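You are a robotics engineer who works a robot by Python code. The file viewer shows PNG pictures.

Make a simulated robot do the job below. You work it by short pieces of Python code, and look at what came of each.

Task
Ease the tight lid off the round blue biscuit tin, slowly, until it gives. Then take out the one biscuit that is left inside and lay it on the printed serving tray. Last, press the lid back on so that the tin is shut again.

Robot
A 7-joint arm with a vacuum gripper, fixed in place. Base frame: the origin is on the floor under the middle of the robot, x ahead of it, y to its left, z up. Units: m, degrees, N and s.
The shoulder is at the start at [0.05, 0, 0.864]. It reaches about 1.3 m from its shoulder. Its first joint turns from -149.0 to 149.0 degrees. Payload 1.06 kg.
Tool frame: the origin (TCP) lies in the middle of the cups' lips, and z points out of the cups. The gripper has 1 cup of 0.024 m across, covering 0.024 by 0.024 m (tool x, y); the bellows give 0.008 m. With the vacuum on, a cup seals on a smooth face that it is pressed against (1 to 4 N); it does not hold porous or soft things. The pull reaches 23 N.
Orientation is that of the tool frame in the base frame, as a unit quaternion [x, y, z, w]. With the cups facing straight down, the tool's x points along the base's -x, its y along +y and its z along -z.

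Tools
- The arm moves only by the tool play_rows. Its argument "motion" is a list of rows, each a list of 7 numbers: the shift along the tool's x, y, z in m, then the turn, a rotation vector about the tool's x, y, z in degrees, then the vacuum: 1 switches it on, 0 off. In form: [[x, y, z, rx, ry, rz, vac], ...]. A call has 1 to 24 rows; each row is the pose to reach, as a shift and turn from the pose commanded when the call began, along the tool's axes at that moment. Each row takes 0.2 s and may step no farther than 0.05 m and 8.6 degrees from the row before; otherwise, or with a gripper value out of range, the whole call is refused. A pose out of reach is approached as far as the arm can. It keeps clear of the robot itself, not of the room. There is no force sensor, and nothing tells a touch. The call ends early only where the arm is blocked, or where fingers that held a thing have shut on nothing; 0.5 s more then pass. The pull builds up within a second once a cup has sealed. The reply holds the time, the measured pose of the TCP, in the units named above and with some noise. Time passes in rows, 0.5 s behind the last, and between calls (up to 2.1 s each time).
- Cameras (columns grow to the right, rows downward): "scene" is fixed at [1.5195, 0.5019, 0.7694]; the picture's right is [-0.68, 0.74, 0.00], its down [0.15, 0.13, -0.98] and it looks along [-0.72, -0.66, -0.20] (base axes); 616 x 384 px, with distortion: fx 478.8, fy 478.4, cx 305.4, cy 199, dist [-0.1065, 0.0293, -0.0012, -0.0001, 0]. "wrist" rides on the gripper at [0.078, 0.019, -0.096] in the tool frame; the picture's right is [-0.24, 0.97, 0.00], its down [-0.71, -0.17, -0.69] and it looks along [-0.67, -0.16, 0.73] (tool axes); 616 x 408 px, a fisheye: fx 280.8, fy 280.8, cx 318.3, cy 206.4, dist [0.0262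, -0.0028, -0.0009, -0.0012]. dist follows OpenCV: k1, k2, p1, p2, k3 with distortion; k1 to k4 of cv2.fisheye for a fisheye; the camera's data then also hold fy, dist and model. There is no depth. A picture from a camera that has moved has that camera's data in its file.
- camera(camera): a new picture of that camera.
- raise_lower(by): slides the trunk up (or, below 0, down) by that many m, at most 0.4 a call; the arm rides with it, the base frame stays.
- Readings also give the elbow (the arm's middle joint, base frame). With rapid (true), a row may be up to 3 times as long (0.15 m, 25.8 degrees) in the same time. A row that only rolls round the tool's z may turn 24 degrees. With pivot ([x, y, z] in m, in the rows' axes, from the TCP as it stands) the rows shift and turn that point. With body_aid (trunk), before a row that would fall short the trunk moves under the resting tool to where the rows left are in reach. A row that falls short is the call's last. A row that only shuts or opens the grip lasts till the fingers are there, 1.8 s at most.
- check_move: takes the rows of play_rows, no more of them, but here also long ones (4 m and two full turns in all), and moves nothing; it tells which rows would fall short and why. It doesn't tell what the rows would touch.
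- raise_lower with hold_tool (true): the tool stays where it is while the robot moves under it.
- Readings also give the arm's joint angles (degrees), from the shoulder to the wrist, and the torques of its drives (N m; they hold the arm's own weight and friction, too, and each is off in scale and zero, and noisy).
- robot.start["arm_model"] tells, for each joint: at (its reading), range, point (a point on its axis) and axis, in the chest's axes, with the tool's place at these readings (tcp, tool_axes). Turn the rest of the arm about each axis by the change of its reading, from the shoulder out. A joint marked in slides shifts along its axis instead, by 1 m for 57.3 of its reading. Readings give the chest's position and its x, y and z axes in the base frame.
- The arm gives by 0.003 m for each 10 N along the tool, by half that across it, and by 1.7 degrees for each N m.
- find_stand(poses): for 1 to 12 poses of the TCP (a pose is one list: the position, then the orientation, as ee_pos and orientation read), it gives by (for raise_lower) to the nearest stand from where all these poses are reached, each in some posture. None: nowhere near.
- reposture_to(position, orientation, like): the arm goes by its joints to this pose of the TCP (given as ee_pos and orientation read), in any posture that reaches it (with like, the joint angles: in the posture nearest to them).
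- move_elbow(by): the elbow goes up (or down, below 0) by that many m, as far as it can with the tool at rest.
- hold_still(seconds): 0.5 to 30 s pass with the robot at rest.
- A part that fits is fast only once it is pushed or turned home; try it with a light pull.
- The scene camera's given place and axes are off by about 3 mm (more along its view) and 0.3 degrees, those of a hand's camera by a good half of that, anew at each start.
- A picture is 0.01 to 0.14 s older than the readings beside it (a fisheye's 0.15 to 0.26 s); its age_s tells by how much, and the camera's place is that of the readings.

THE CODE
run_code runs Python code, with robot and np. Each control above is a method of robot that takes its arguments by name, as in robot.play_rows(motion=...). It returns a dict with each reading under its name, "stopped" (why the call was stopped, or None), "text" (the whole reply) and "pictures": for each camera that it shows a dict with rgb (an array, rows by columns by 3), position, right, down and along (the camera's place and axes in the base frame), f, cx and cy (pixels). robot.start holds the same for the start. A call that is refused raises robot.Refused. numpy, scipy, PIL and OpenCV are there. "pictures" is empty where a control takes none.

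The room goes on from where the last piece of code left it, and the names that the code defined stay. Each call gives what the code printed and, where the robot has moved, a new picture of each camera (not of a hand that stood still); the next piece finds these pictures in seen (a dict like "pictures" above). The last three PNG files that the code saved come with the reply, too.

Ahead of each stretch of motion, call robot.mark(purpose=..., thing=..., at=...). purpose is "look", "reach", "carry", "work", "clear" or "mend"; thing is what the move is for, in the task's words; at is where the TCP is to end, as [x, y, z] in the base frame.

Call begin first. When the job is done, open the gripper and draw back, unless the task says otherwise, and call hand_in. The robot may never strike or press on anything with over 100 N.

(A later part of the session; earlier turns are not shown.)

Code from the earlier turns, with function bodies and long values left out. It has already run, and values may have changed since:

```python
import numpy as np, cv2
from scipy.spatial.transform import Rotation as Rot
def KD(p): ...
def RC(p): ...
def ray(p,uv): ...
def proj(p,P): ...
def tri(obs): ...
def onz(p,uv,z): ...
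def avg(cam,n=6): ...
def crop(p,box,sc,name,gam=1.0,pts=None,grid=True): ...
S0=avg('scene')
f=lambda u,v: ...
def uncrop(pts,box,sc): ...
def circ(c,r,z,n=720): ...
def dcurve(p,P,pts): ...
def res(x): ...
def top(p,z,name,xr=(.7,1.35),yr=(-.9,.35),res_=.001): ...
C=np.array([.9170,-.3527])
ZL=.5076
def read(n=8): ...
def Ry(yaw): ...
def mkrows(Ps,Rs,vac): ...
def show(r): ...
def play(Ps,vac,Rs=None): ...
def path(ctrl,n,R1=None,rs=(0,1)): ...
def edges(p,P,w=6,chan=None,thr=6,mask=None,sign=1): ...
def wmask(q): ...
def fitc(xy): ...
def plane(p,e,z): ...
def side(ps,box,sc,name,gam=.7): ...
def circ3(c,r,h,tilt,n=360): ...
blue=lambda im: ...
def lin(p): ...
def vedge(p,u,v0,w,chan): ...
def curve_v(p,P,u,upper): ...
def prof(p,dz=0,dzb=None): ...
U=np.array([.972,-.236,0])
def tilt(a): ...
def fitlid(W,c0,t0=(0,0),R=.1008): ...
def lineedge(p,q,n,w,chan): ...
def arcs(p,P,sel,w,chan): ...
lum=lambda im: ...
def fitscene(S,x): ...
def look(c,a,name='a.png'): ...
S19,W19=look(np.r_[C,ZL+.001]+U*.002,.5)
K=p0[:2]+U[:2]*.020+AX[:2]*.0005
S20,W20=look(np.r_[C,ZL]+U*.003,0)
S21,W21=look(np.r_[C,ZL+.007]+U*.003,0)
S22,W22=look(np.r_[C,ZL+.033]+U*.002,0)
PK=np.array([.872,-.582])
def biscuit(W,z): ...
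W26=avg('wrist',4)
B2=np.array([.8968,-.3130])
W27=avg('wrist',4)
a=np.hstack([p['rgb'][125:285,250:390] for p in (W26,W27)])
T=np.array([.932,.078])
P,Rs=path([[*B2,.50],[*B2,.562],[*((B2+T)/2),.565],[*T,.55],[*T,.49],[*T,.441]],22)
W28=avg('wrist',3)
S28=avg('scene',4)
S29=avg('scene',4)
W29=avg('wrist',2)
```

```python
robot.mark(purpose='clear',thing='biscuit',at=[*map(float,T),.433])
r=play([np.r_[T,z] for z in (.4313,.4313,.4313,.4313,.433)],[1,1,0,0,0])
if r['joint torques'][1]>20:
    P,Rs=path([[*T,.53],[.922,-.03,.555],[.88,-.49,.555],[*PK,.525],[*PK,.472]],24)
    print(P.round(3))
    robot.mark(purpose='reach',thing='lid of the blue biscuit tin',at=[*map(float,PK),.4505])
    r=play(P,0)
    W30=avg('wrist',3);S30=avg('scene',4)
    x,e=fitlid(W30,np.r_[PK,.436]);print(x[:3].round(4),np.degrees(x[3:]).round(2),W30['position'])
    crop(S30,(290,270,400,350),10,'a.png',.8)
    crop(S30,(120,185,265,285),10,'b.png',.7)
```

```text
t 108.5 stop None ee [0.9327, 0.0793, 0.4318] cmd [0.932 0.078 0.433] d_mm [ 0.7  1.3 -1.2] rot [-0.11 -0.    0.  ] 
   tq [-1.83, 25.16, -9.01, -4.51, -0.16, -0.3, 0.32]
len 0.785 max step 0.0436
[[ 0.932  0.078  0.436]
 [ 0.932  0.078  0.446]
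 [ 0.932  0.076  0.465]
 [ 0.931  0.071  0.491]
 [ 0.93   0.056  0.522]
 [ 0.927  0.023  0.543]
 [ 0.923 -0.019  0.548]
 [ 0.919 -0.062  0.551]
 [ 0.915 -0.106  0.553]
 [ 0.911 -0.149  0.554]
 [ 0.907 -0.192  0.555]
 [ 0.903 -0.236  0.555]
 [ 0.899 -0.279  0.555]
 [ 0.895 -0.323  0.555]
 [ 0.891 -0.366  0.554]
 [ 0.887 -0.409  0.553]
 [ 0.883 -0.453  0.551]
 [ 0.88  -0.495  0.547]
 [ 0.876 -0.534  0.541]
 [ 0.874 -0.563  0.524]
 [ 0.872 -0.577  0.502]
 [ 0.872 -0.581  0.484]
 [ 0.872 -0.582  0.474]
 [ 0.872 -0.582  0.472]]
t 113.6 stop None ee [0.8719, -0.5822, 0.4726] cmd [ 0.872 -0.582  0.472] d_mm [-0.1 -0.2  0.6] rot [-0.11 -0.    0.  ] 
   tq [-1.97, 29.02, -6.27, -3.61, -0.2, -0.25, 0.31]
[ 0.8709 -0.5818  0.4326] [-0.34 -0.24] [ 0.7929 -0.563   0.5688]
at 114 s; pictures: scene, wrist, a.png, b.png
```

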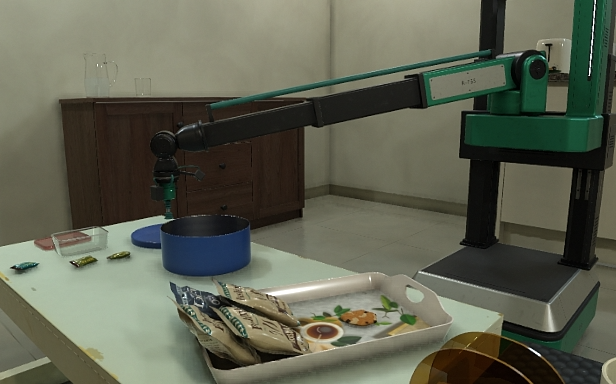

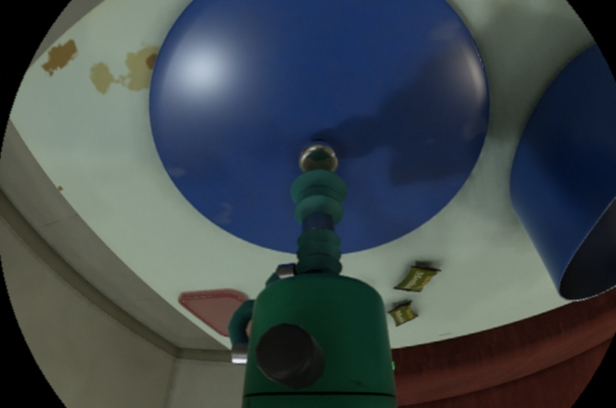

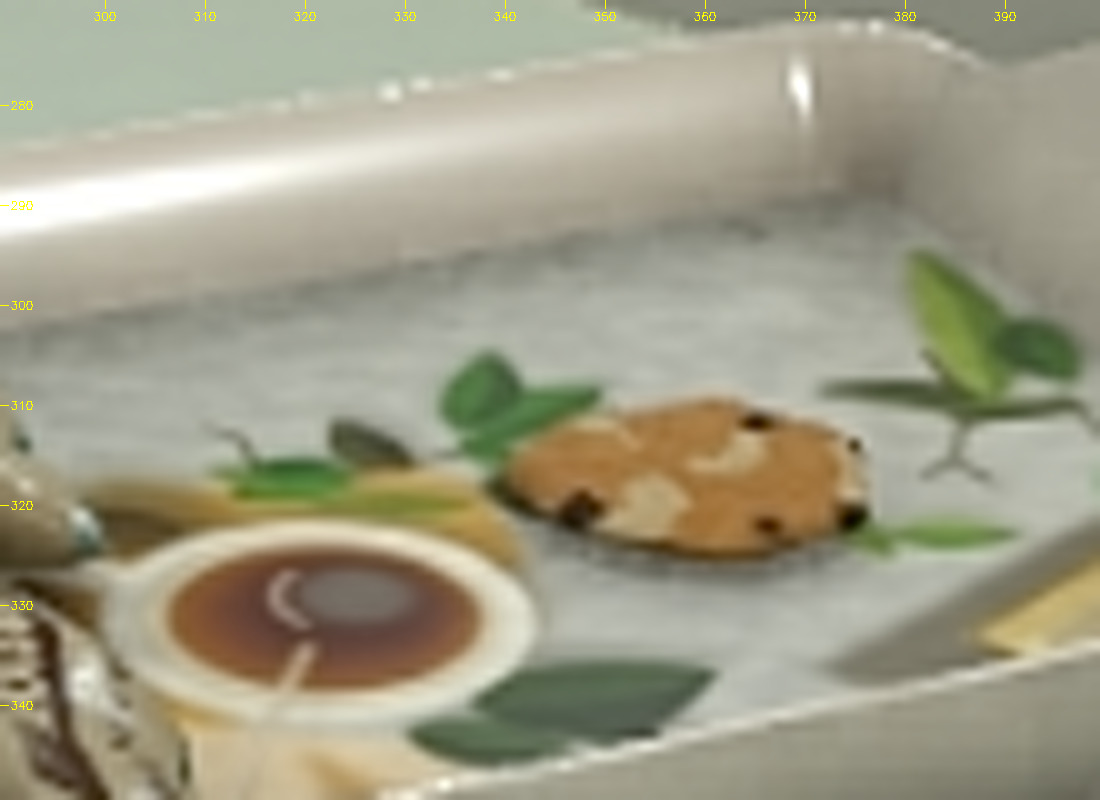

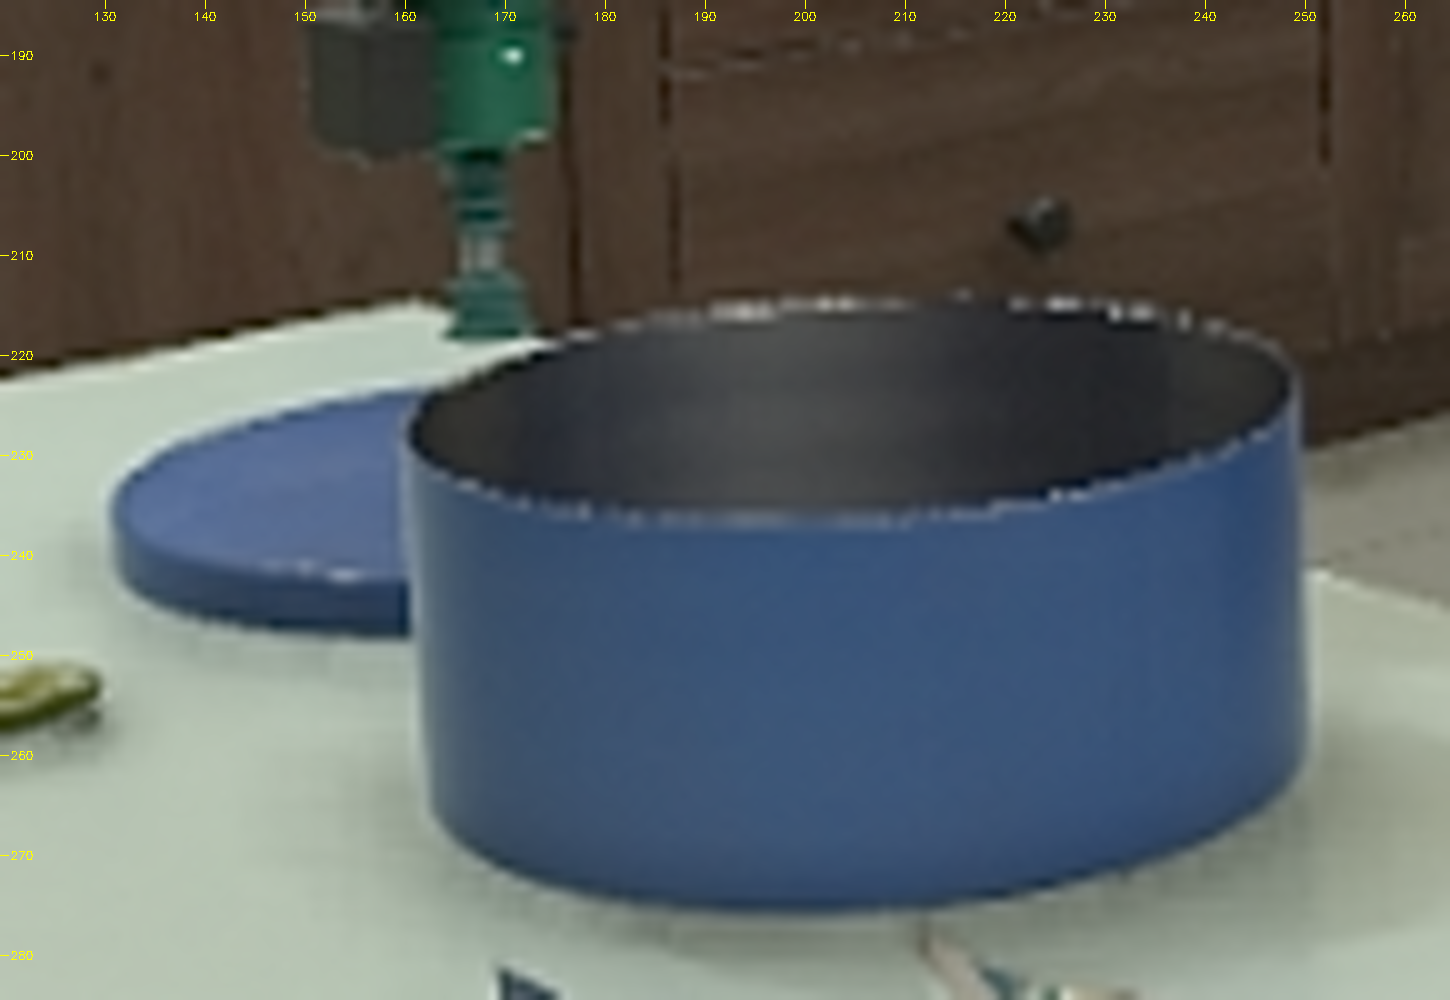

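```python
r=play([np.r_[PK,z] for z in (.467,.460,.455,.452,.4505,.4505,.4505,.4505)],[0,0,1,1,1,1,1,1])
W31=avg('wrist',3)
def lidcam(W,c):
    x,e=fitlid(W,c);n=Rot.from_rotvec([x[3],x[4],0]).apply([0,0,1]);M=RC(W22).T@RC(W)
    return (M@(x[:3]-W['position'])*1000).round(2),np.degrees((M@n)[:2]).round(2)
for W,c in((W20,np.r_[K,.507]),(W21,np.r_[K,.514]),(W22,np.r_[K,.539]),(W31,np.r_[PK,.436])):print(lidcam(W,c))
if r['joint torques'][1]<21:
    P,Rs=path([[*PK,.50],[*PK,.555],[*(K+(PK-K)*.8),.572],[*(K+(PK-K)*.2),.572],[*K,.546]],22)
    robot.mark(purpose='carry',thing='lid of the blue biscuit tin',at=[*map(float,K),.522])
    r=play(np.r_[P,P[-1:]],1)
    S32,W32=look(np.r_[C,ZL+.024]+U*.002,0);print(lidcam(W32,np.r_[K,.53]))
```

```text
t 115.3 stop None ee [0.8721, -0.5811, 0.4503] cmd [ 0.872  -0.582   0.4505] d_mm [ 0.1  0.9 -0.2] rot [-0.11 -0.    0.  ] 
   tq [-1.65, 17.36, -4.65, -1.21, -0.23, -0.25, 0.34]
(array([  78.38,  -18.94, -111.59]), array([-0.05,  0.08]))
(array([  78.27,  -18.91, -111.9 ]), array([-0.15,  0.09]))
(array([  78.31,  -18.92, -112.33]), array([-0.14,  0.06]))
(array([  78.01,  -18.61, -112.1 ]), array([-0.15,  0.27]))
len 0.341 max step 0.0206
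t 120.0 stop None ee [0.9189, -0.3491, 0.5463] cmd [ 0.9205 -0.351   0.546 ] d_mm [-1.6  1.9  0.3] rot [-0.11 -0.    0.  ] 
   tq [-1.77, 15.89, -2.64, 0.0, -0.2, -0.27, 0.37]
[ 0.8405 -0.3316  0.6423] cam pitch 46.88
[ 0.9181 -0.3526  0.5311] [-0.23  0.35] gap mm 3.49 rel tilt -1.22 shift 1.1
     wrist [ 0.9188 -0.3503  0.5296] [-0.12 -0.12] 0.04
(array([  78.21,  -18.91, -112.71]), array([-0.08,  0.16]))
at 120 s; pictures: scene, wrist, a.png
```

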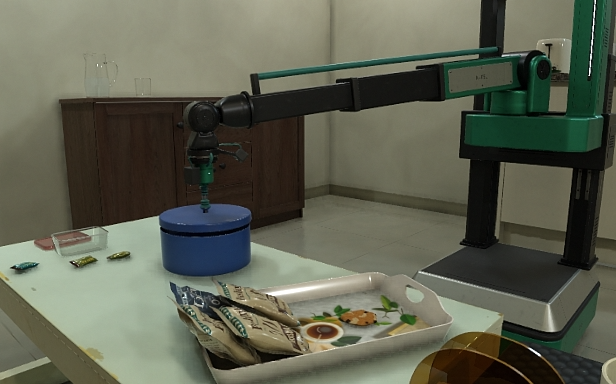

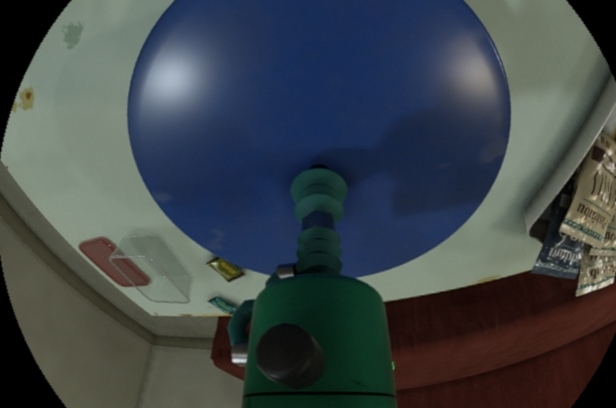

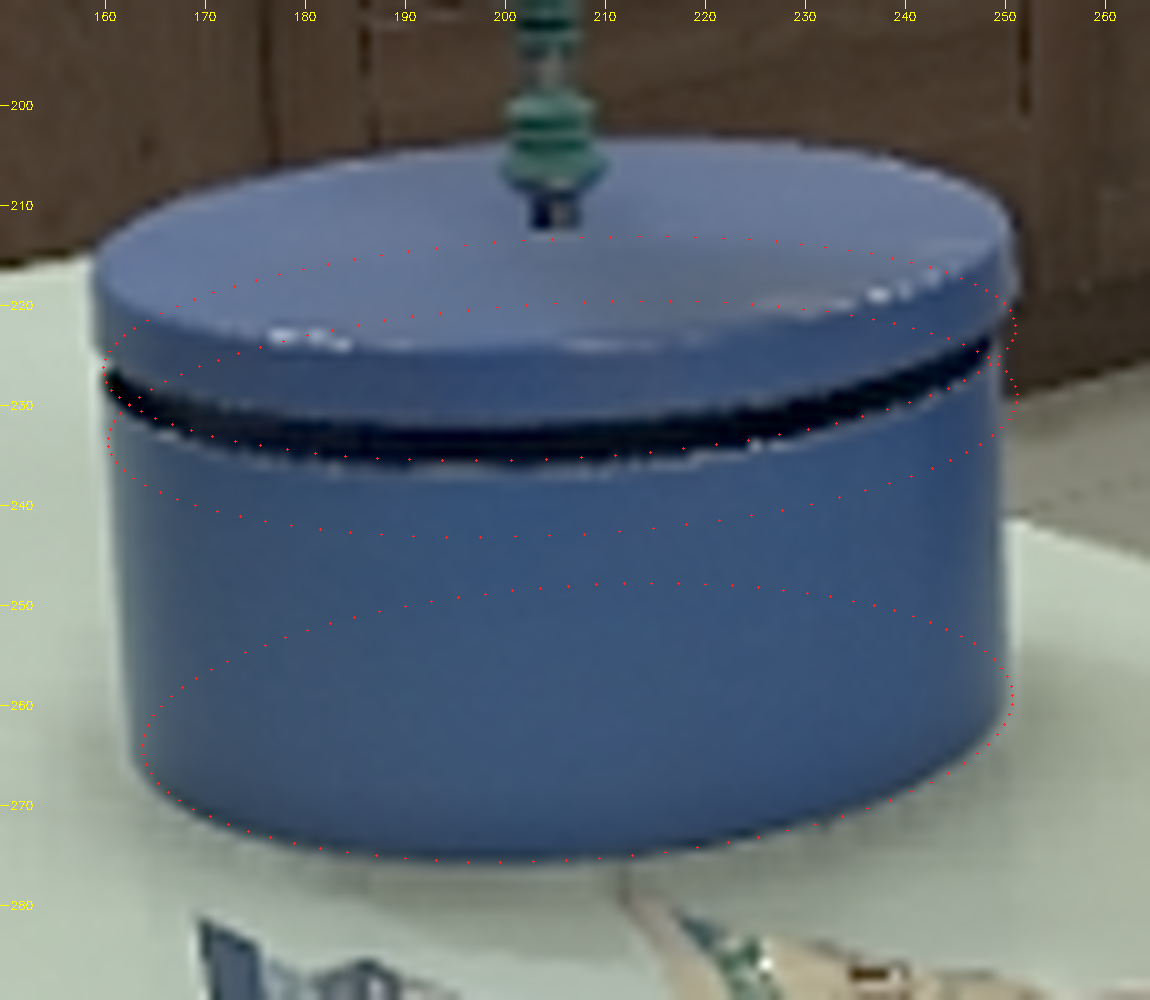

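```python
def wall(S):
    L=np.mean([lineedge(S,np.array([161.3+(v-245)*.05,v]),np.array([1.,0]),3,lum)[0] for v in range(243,260)])
    R=np.mean([lineedge(S,np.array([250.,v]),np.array([1.,0]),3,lum)[0] for v in range(245,258)])
    return round(L,2),round(R,2)
print([wall(S) for S in (S0,S19,S20,S21,S22,S32)])
K2=K+[.0012,-.0009]
r=play([np.r_[K2,z] for z in (.544,.5415,.539,.537,.535,.533,.531,.529,.527,.5255,.524)],1)
S33,W33=look(np.r_[C,ZL+.002]+U*.002,0);print(lidcam(W33,np.r_[K,.509]),wall(S33))
```

```text
[(np.float64(162.32), np.float64(250.7)), (np.float64(161.01), np.float64(249.6)), (np.float64(161.09), np.float64(249.65)), (np.float64(161.41), np.float64(250.14)), (np.float64(161.41), np.float64(250.16)), (np.float64(161.4), np.float64(250.15))]
t 122.7 stop None ee [0.9215, -0.3511, 0.525] cmd [ 0.9217 -0.3519  0.524 ] d_mm [-0.2  0.8  1. ] rot [-0.11 -0.    0.  ] 
   tq [-1.56, 15.64, -3.11, -0.35, -0.25, -0.09, 0.32]
[ 0.8434 -0.3325  0.6219] cam pitch 46.84
[ 0.9204 -0.3542  0.5091] [0.13 0.92] gap mm 2.16 rel tilt -0.73 shift 0.78
     wrist [ 0.9216 -0.3512  0.5091] [0.12 0.3 ] 0.05
(array([  78.03,  -18.79, -112.93]), array([ 0.37, -0.17])) (np.float64(160.85), np.float64(249.49))
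at 123 s; pictures: scene, wrist, a.png
```

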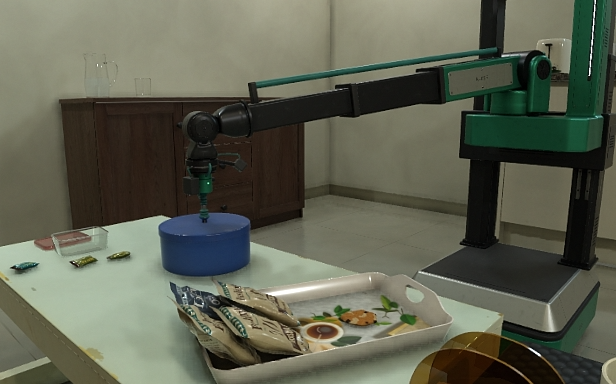

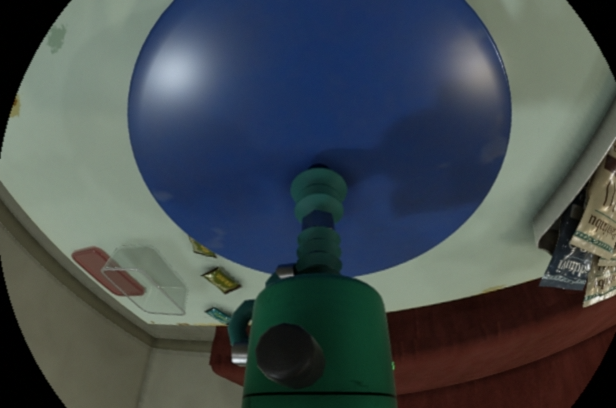

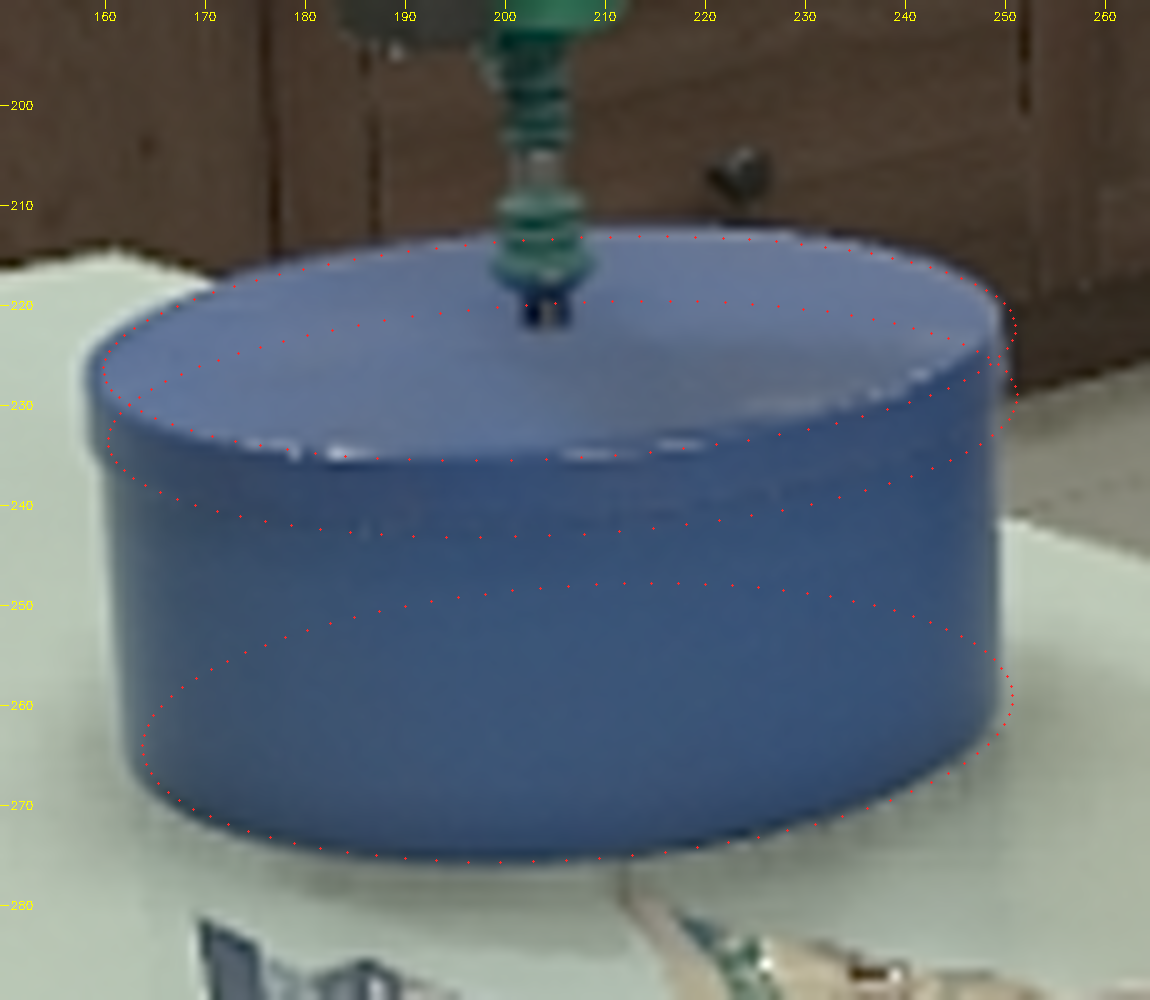

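```python
robot.mark(purpose='work',thing='lid of the blue biscuit tin',at=[*map(float,K2),.515])
zs=(.5225,.521,.5195,.518,.5165,.515,.5135,.512,.5105,.509,.508,.508,.508)
r=play([np.r_[K2,z] for z in zs],[1]*6+[0]*7)
S34,W34=look(np.r_[C,ZL]+U*.003,0);print(wall(S34))
crop(S34,(185,195,225,230),20,'b.png',.7)
```

```text
t 125.4 stop None ee [0.9214, -0.3511, 0.5139] cmd [ 0.9217 -0.3519  0.508 ] d_mm [-0.3  0.8  5.9] rot [-0.23 -0.23  0.  ] 
   tq [-2.04, 16.71, -4.01, -0.99, -0.2, -0.27, 0.36]
[ 0.8414 -0.3326  0.6089] cam pitch 46.48
[ 0.9201 -0.3536  0.5071] [-0.14  0.41] gap mm -0.16 rel tilt -0.11 shift 0.35
     wrist [ 0.9205 -0.3518  0.506 ] [-0.23 -0.14] 0.06
(np.float64(160.87), np.float64(249.49))
at 125 s; pictures: scene, wrist, a.png, b.png
```

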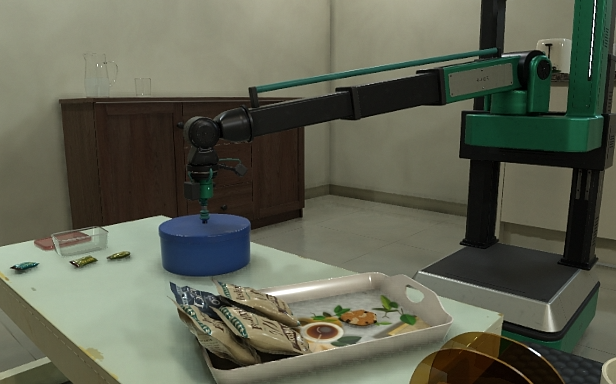

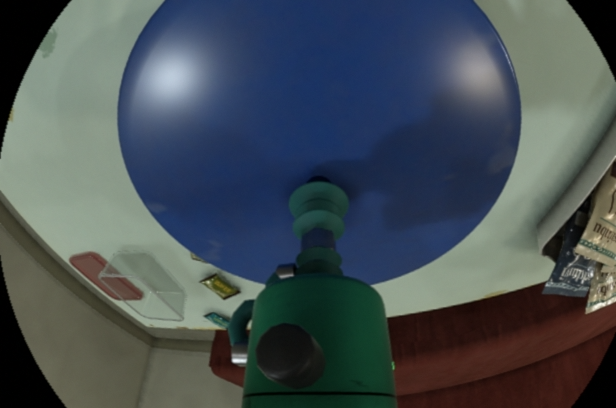

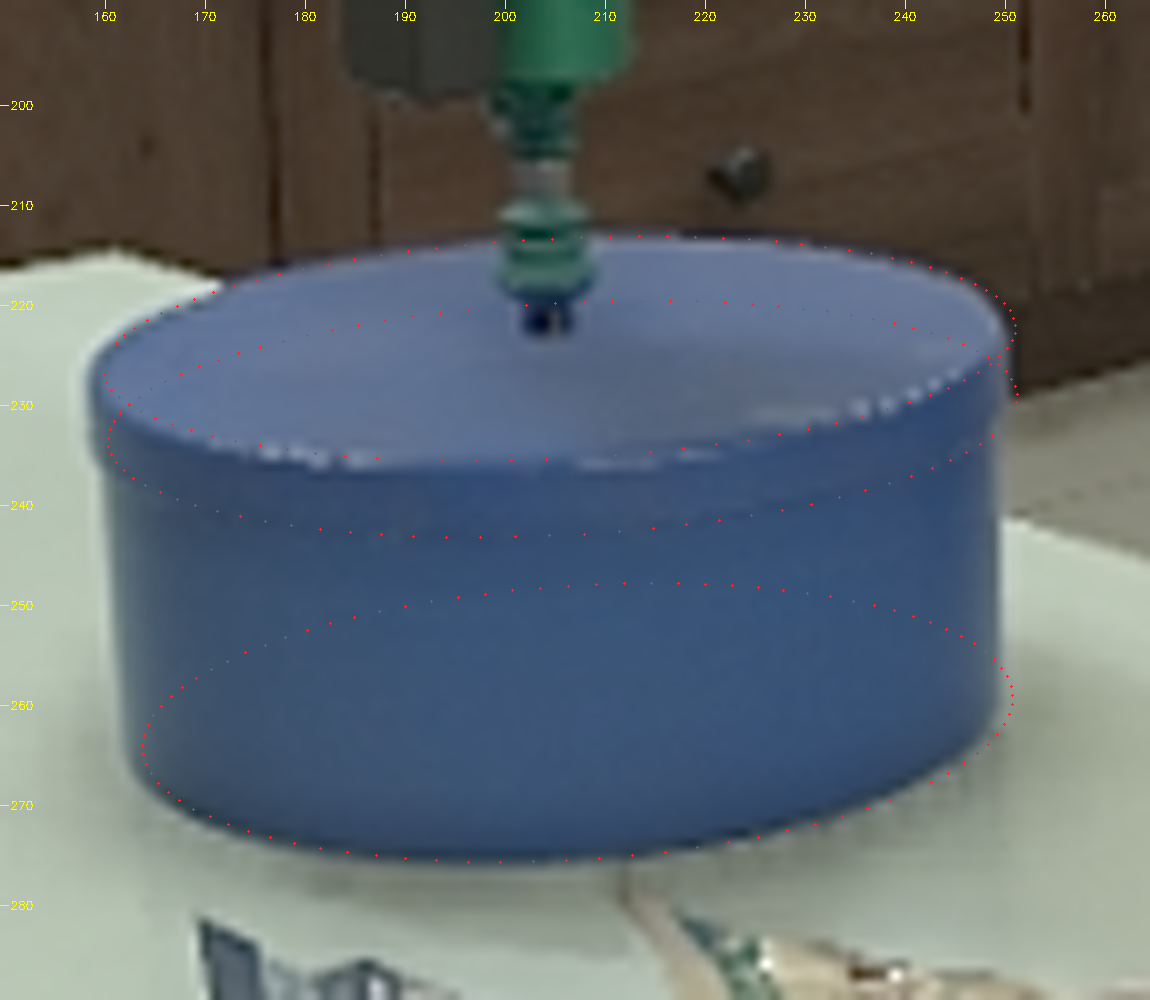

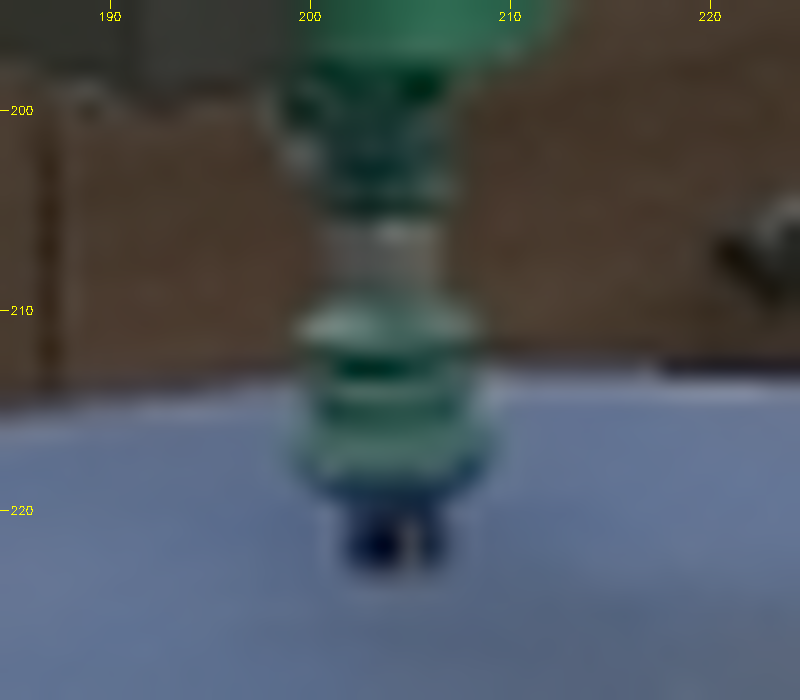

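```python
r=play([np.r_[K2,z] for z in (.5065,.505,.504,.504)],0)
G4=K2-U[:2]*.028
robot.mark(purpose='reach',thing='lid of the blue biscuit tin',at=[*map(float,G4),.507])
Ps=[np.r_[K2+(G4-K2)*s,z] for s,z in((0,.508),(0,.515),(0,.523),(0,.529),(.2,.533),(.6,.533),(.92,.528),(1,.520),(1,.513),(1,.509),(1,.507),(1,.506),(1,.506),(1,.506))]
r=play(Ps,[0]*11+[1]*3)
if r['joint torques'][1]<12:
    robot.mark(purpose='work',thing='lid of the blue biscuit tin',at=[*map(float,G4),.513])
    r=play([np.r_[G4,z] for z in (.507,.508,.509,.510,.511,.512,.513,.513)],1)
S35,W35=look(np.r_[C,ZL+.002]+U*.003,1)
d=(S35['rgb']-S34['rgb'])[190:290,150:265]*3+128;crop({'rgb':d},(0,0,115,100),7,'b.png')
```

```text
t 126.3 stop None ee [0.9215, -0.3511, 0.5136] cmd [ 0.9217 -0.3519  0.504 ] d_mm [-0.2  0.8  9.6] rot [-0.23 -0.34  0.  ] 
   tq [-1.14, 9.63, -2.71, -0.09, -0.26, -0.33, 0.35]
t 129.7 stop None ee [0.8935, -0.343, 0.507] cmd [ 0.8945 -0.3453  0.506 ] d_mm [-1.   2.3  1. ] rot [-0.11 -0.11  0.  ] 
   tq [-1.7, 1.95, -1.82, 1.36, -0.2, -0.31, 0.32]
t 131.4 stop None ee [0.8942, -0.3442, 0.5124] cmd [ 0.8945 -0.3453  0.513 ] d_mm [-0.3  1.1 -0.6] rot [ 0.    0.23 -0.  ] 
   tq [-2.0, 10.25, -3.18, 0.27, -0.11, -0.3, 0.36]
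[ 0.8151 -0.3265  0.6072] cam pitch 47.0
[ 0.9205 -0.3539  0.5103] [0.23 1.84] gap mm -0.08 rel tilt -0.17 shift 0.48
     wrist [ 0.9205 -0.3526  0.5086] [0.29 1.05] 0.04
at 131 s; pictures: scene, wrist, a.png, b.png
```

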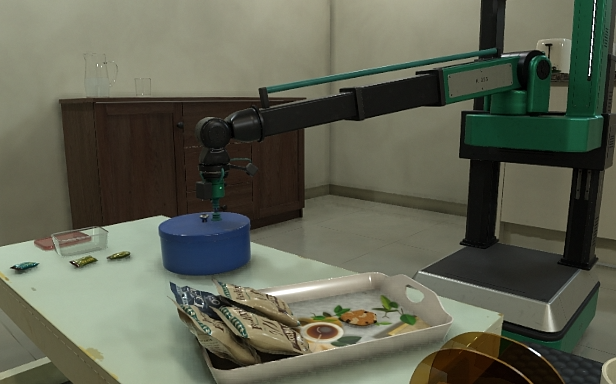

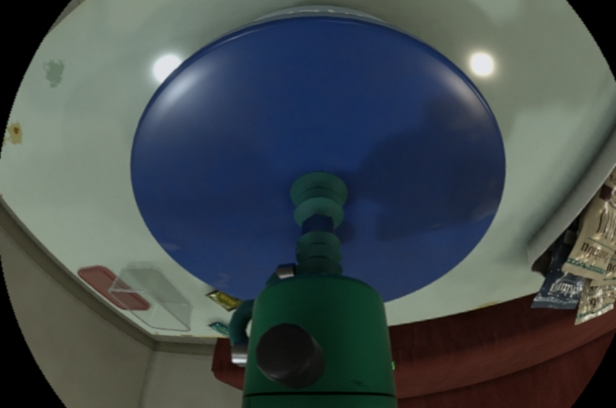

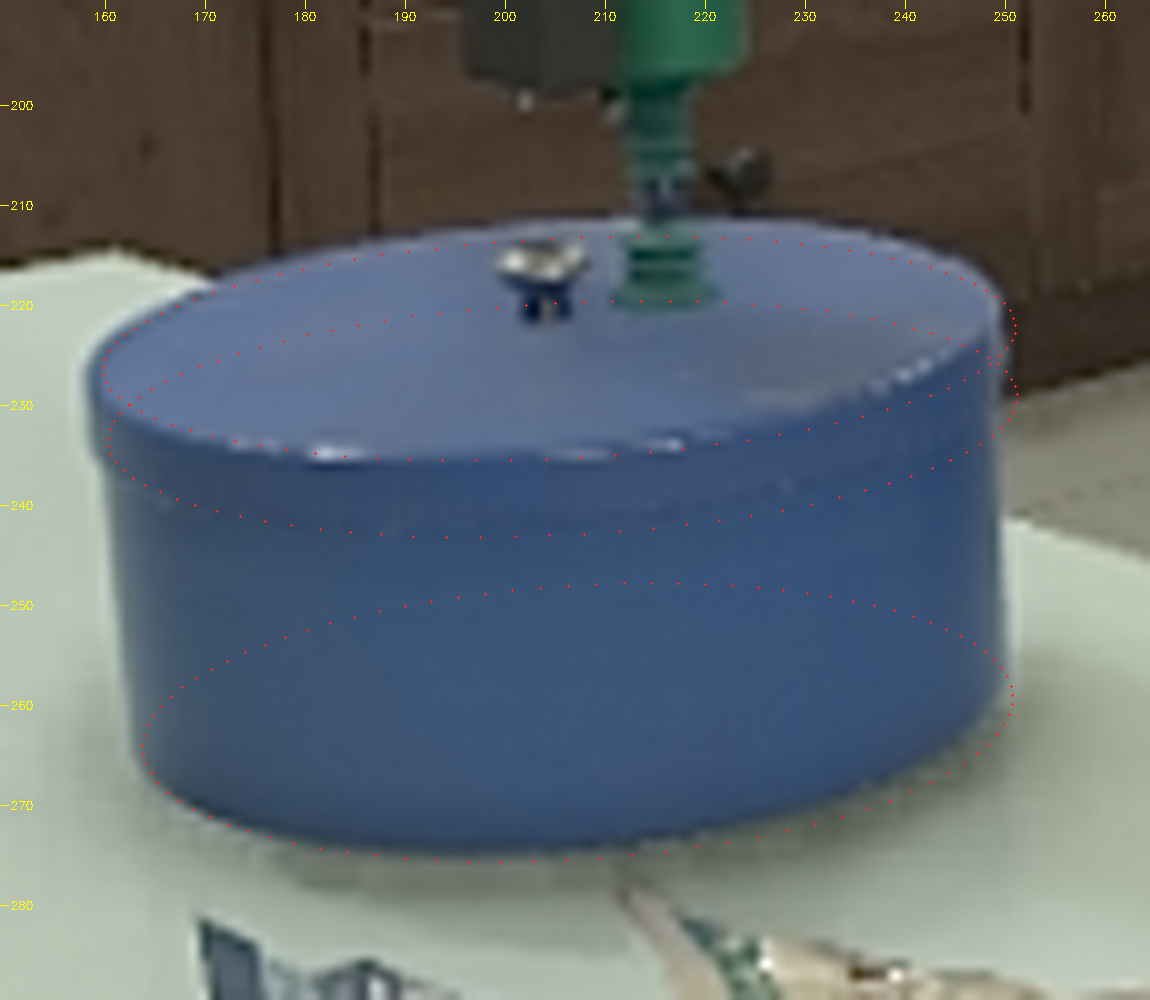

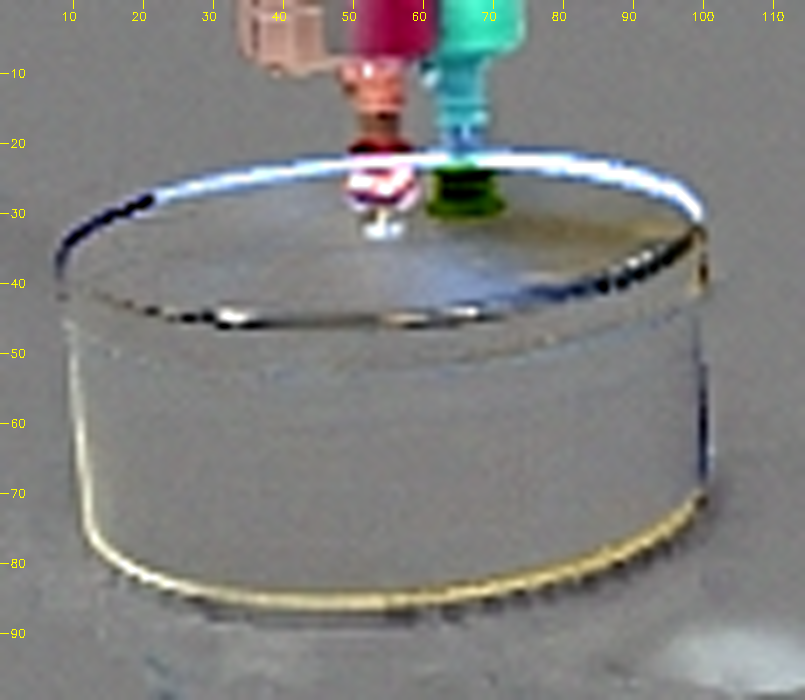

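```python
END=[.82,-.29,.65]
robot.mark(purpose='clear',thing='lid of the blue biscuit tin',at=END)
r=play([np.r_[G4,z] for z in (.511,.509,.507,.506,.506,.506,.508)],[1,1,1,1,0,0,0])
if r['joint torques'][1]>20:
    P,Rs=path([[*G4,.59],END],9)
    r=play(P,0)
S36,W36=look(np.r_[C,ZL]+U*.003,0);print(wall(S36))
a=np.vstack([S0['rgb'][200:384,0:520],S36['rgb'][200:384,0:520],(S36['rgb']-S0['rgb'])[200:384,0:520]*2+128]);crop({'rgb':a},(0,0,520,552),3,'b.png',grid=False)
```

```text
t 133.7 stop None ee [0.8945, -0.3443, 0.5087] cmd [ 0.8945 -0.3453  0.508 ] d_mm [0.  1.  0.7] rot [ 0.   -0.11  0.  ] 
   tq [-1.78, 25.42, -6.14, -2.82, -0.22, -0.33, 0.25]
len 0.177 max step 0.0262
t 135.9 stop None ee [0.8189, -0.2882, 0.6505] cmd [ 0.82 -0.29  0.65] d_mm [-1.1  1.8  0.5] rot [ 0.   -0.11  0.  ] 
   tq [-2.11, 23.51, -0.42, 0.94, -0.18, -0.35, 0.37]
[ 0.7384 -0.2701  0.746 ] cam pitch 46.66
[ 0.9204 -0.3538  0.5072] [-0.13  0.4 ] gap mm -0.07 rel tilt -0.11 shift 0.32
     wrist [ 0.9196 -0.3498  0.5049] [-0.46 -0.95] 0.21
(np.float64(160.72), np.float64(249.43))
at 136 s; pictures: scene, wrist, a.png, b.png
```

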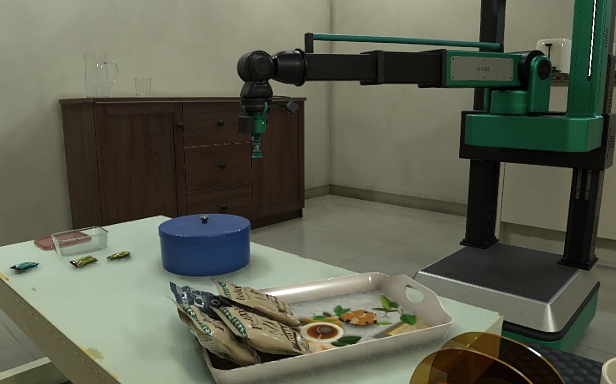

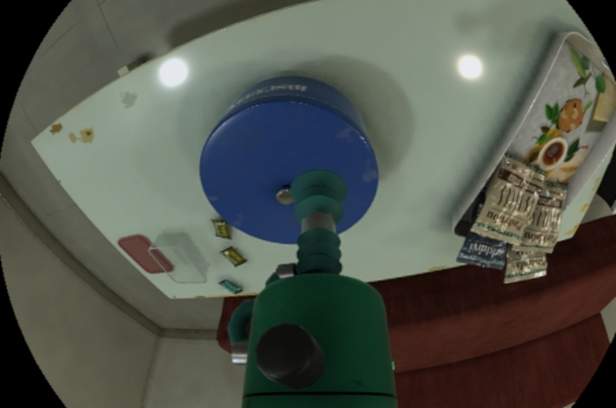

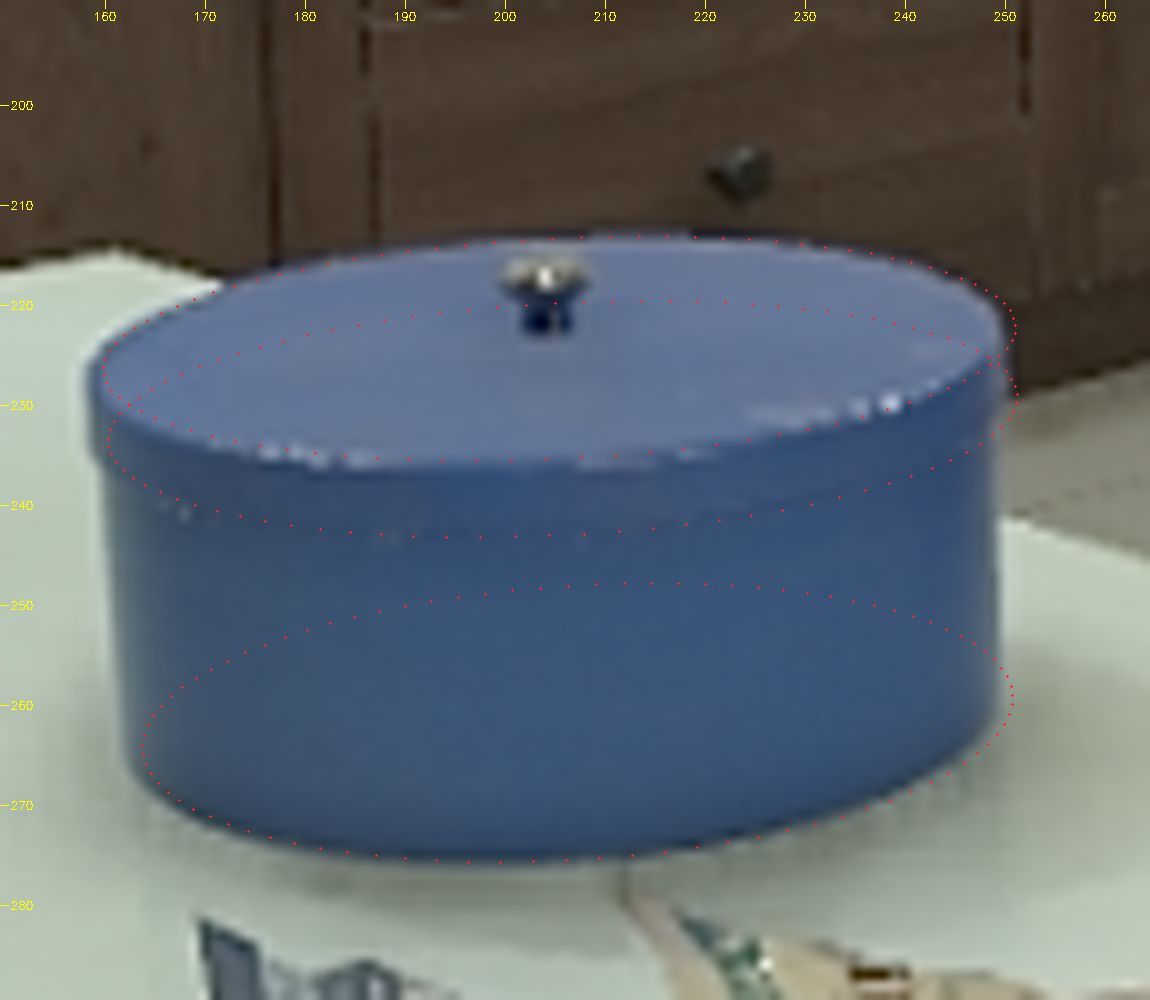

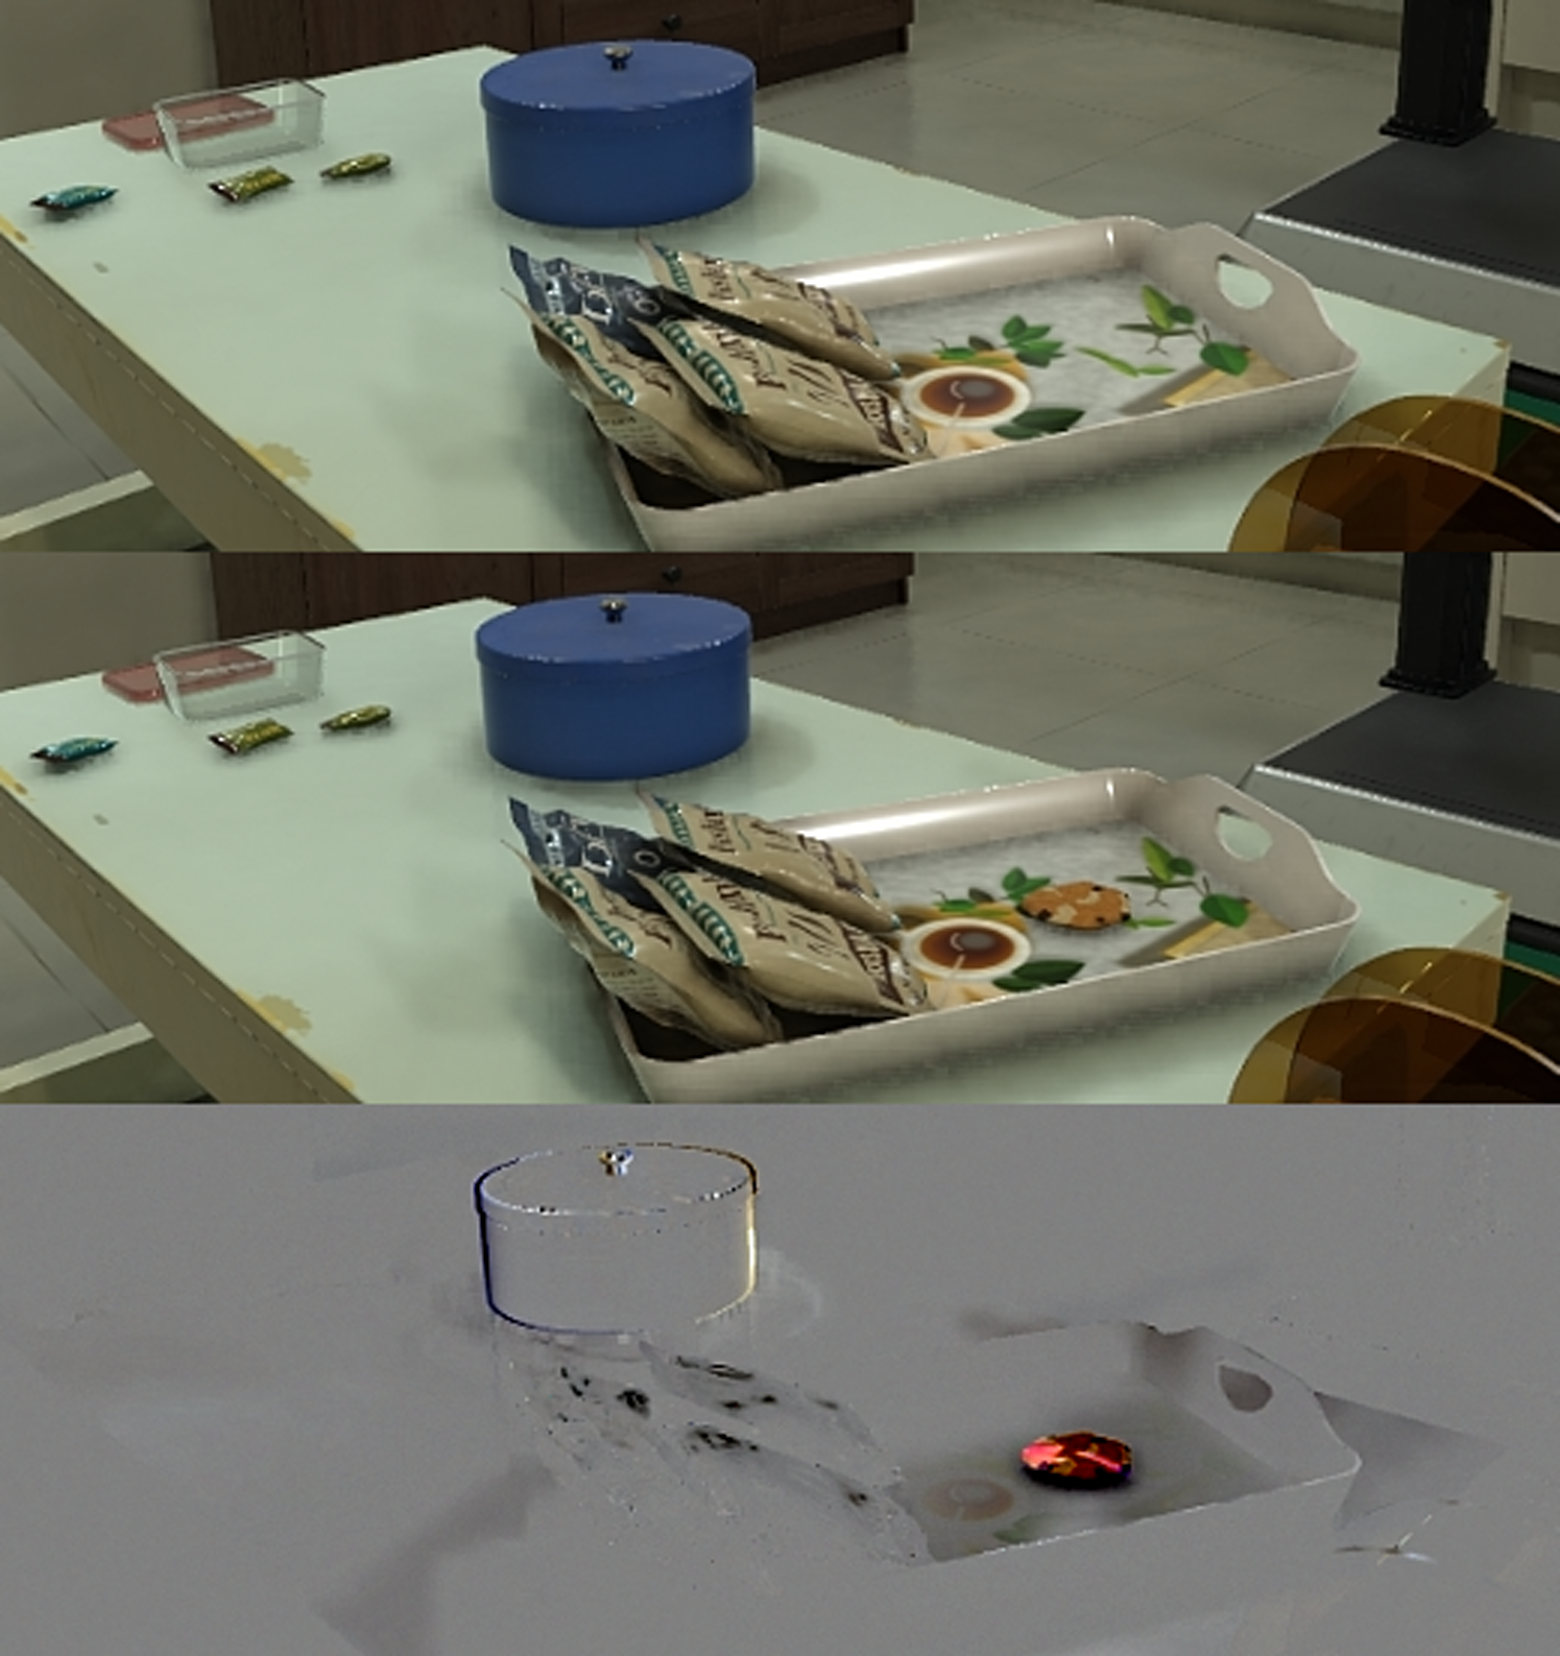

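Request:
hand_in()

```text
Handed in.
```

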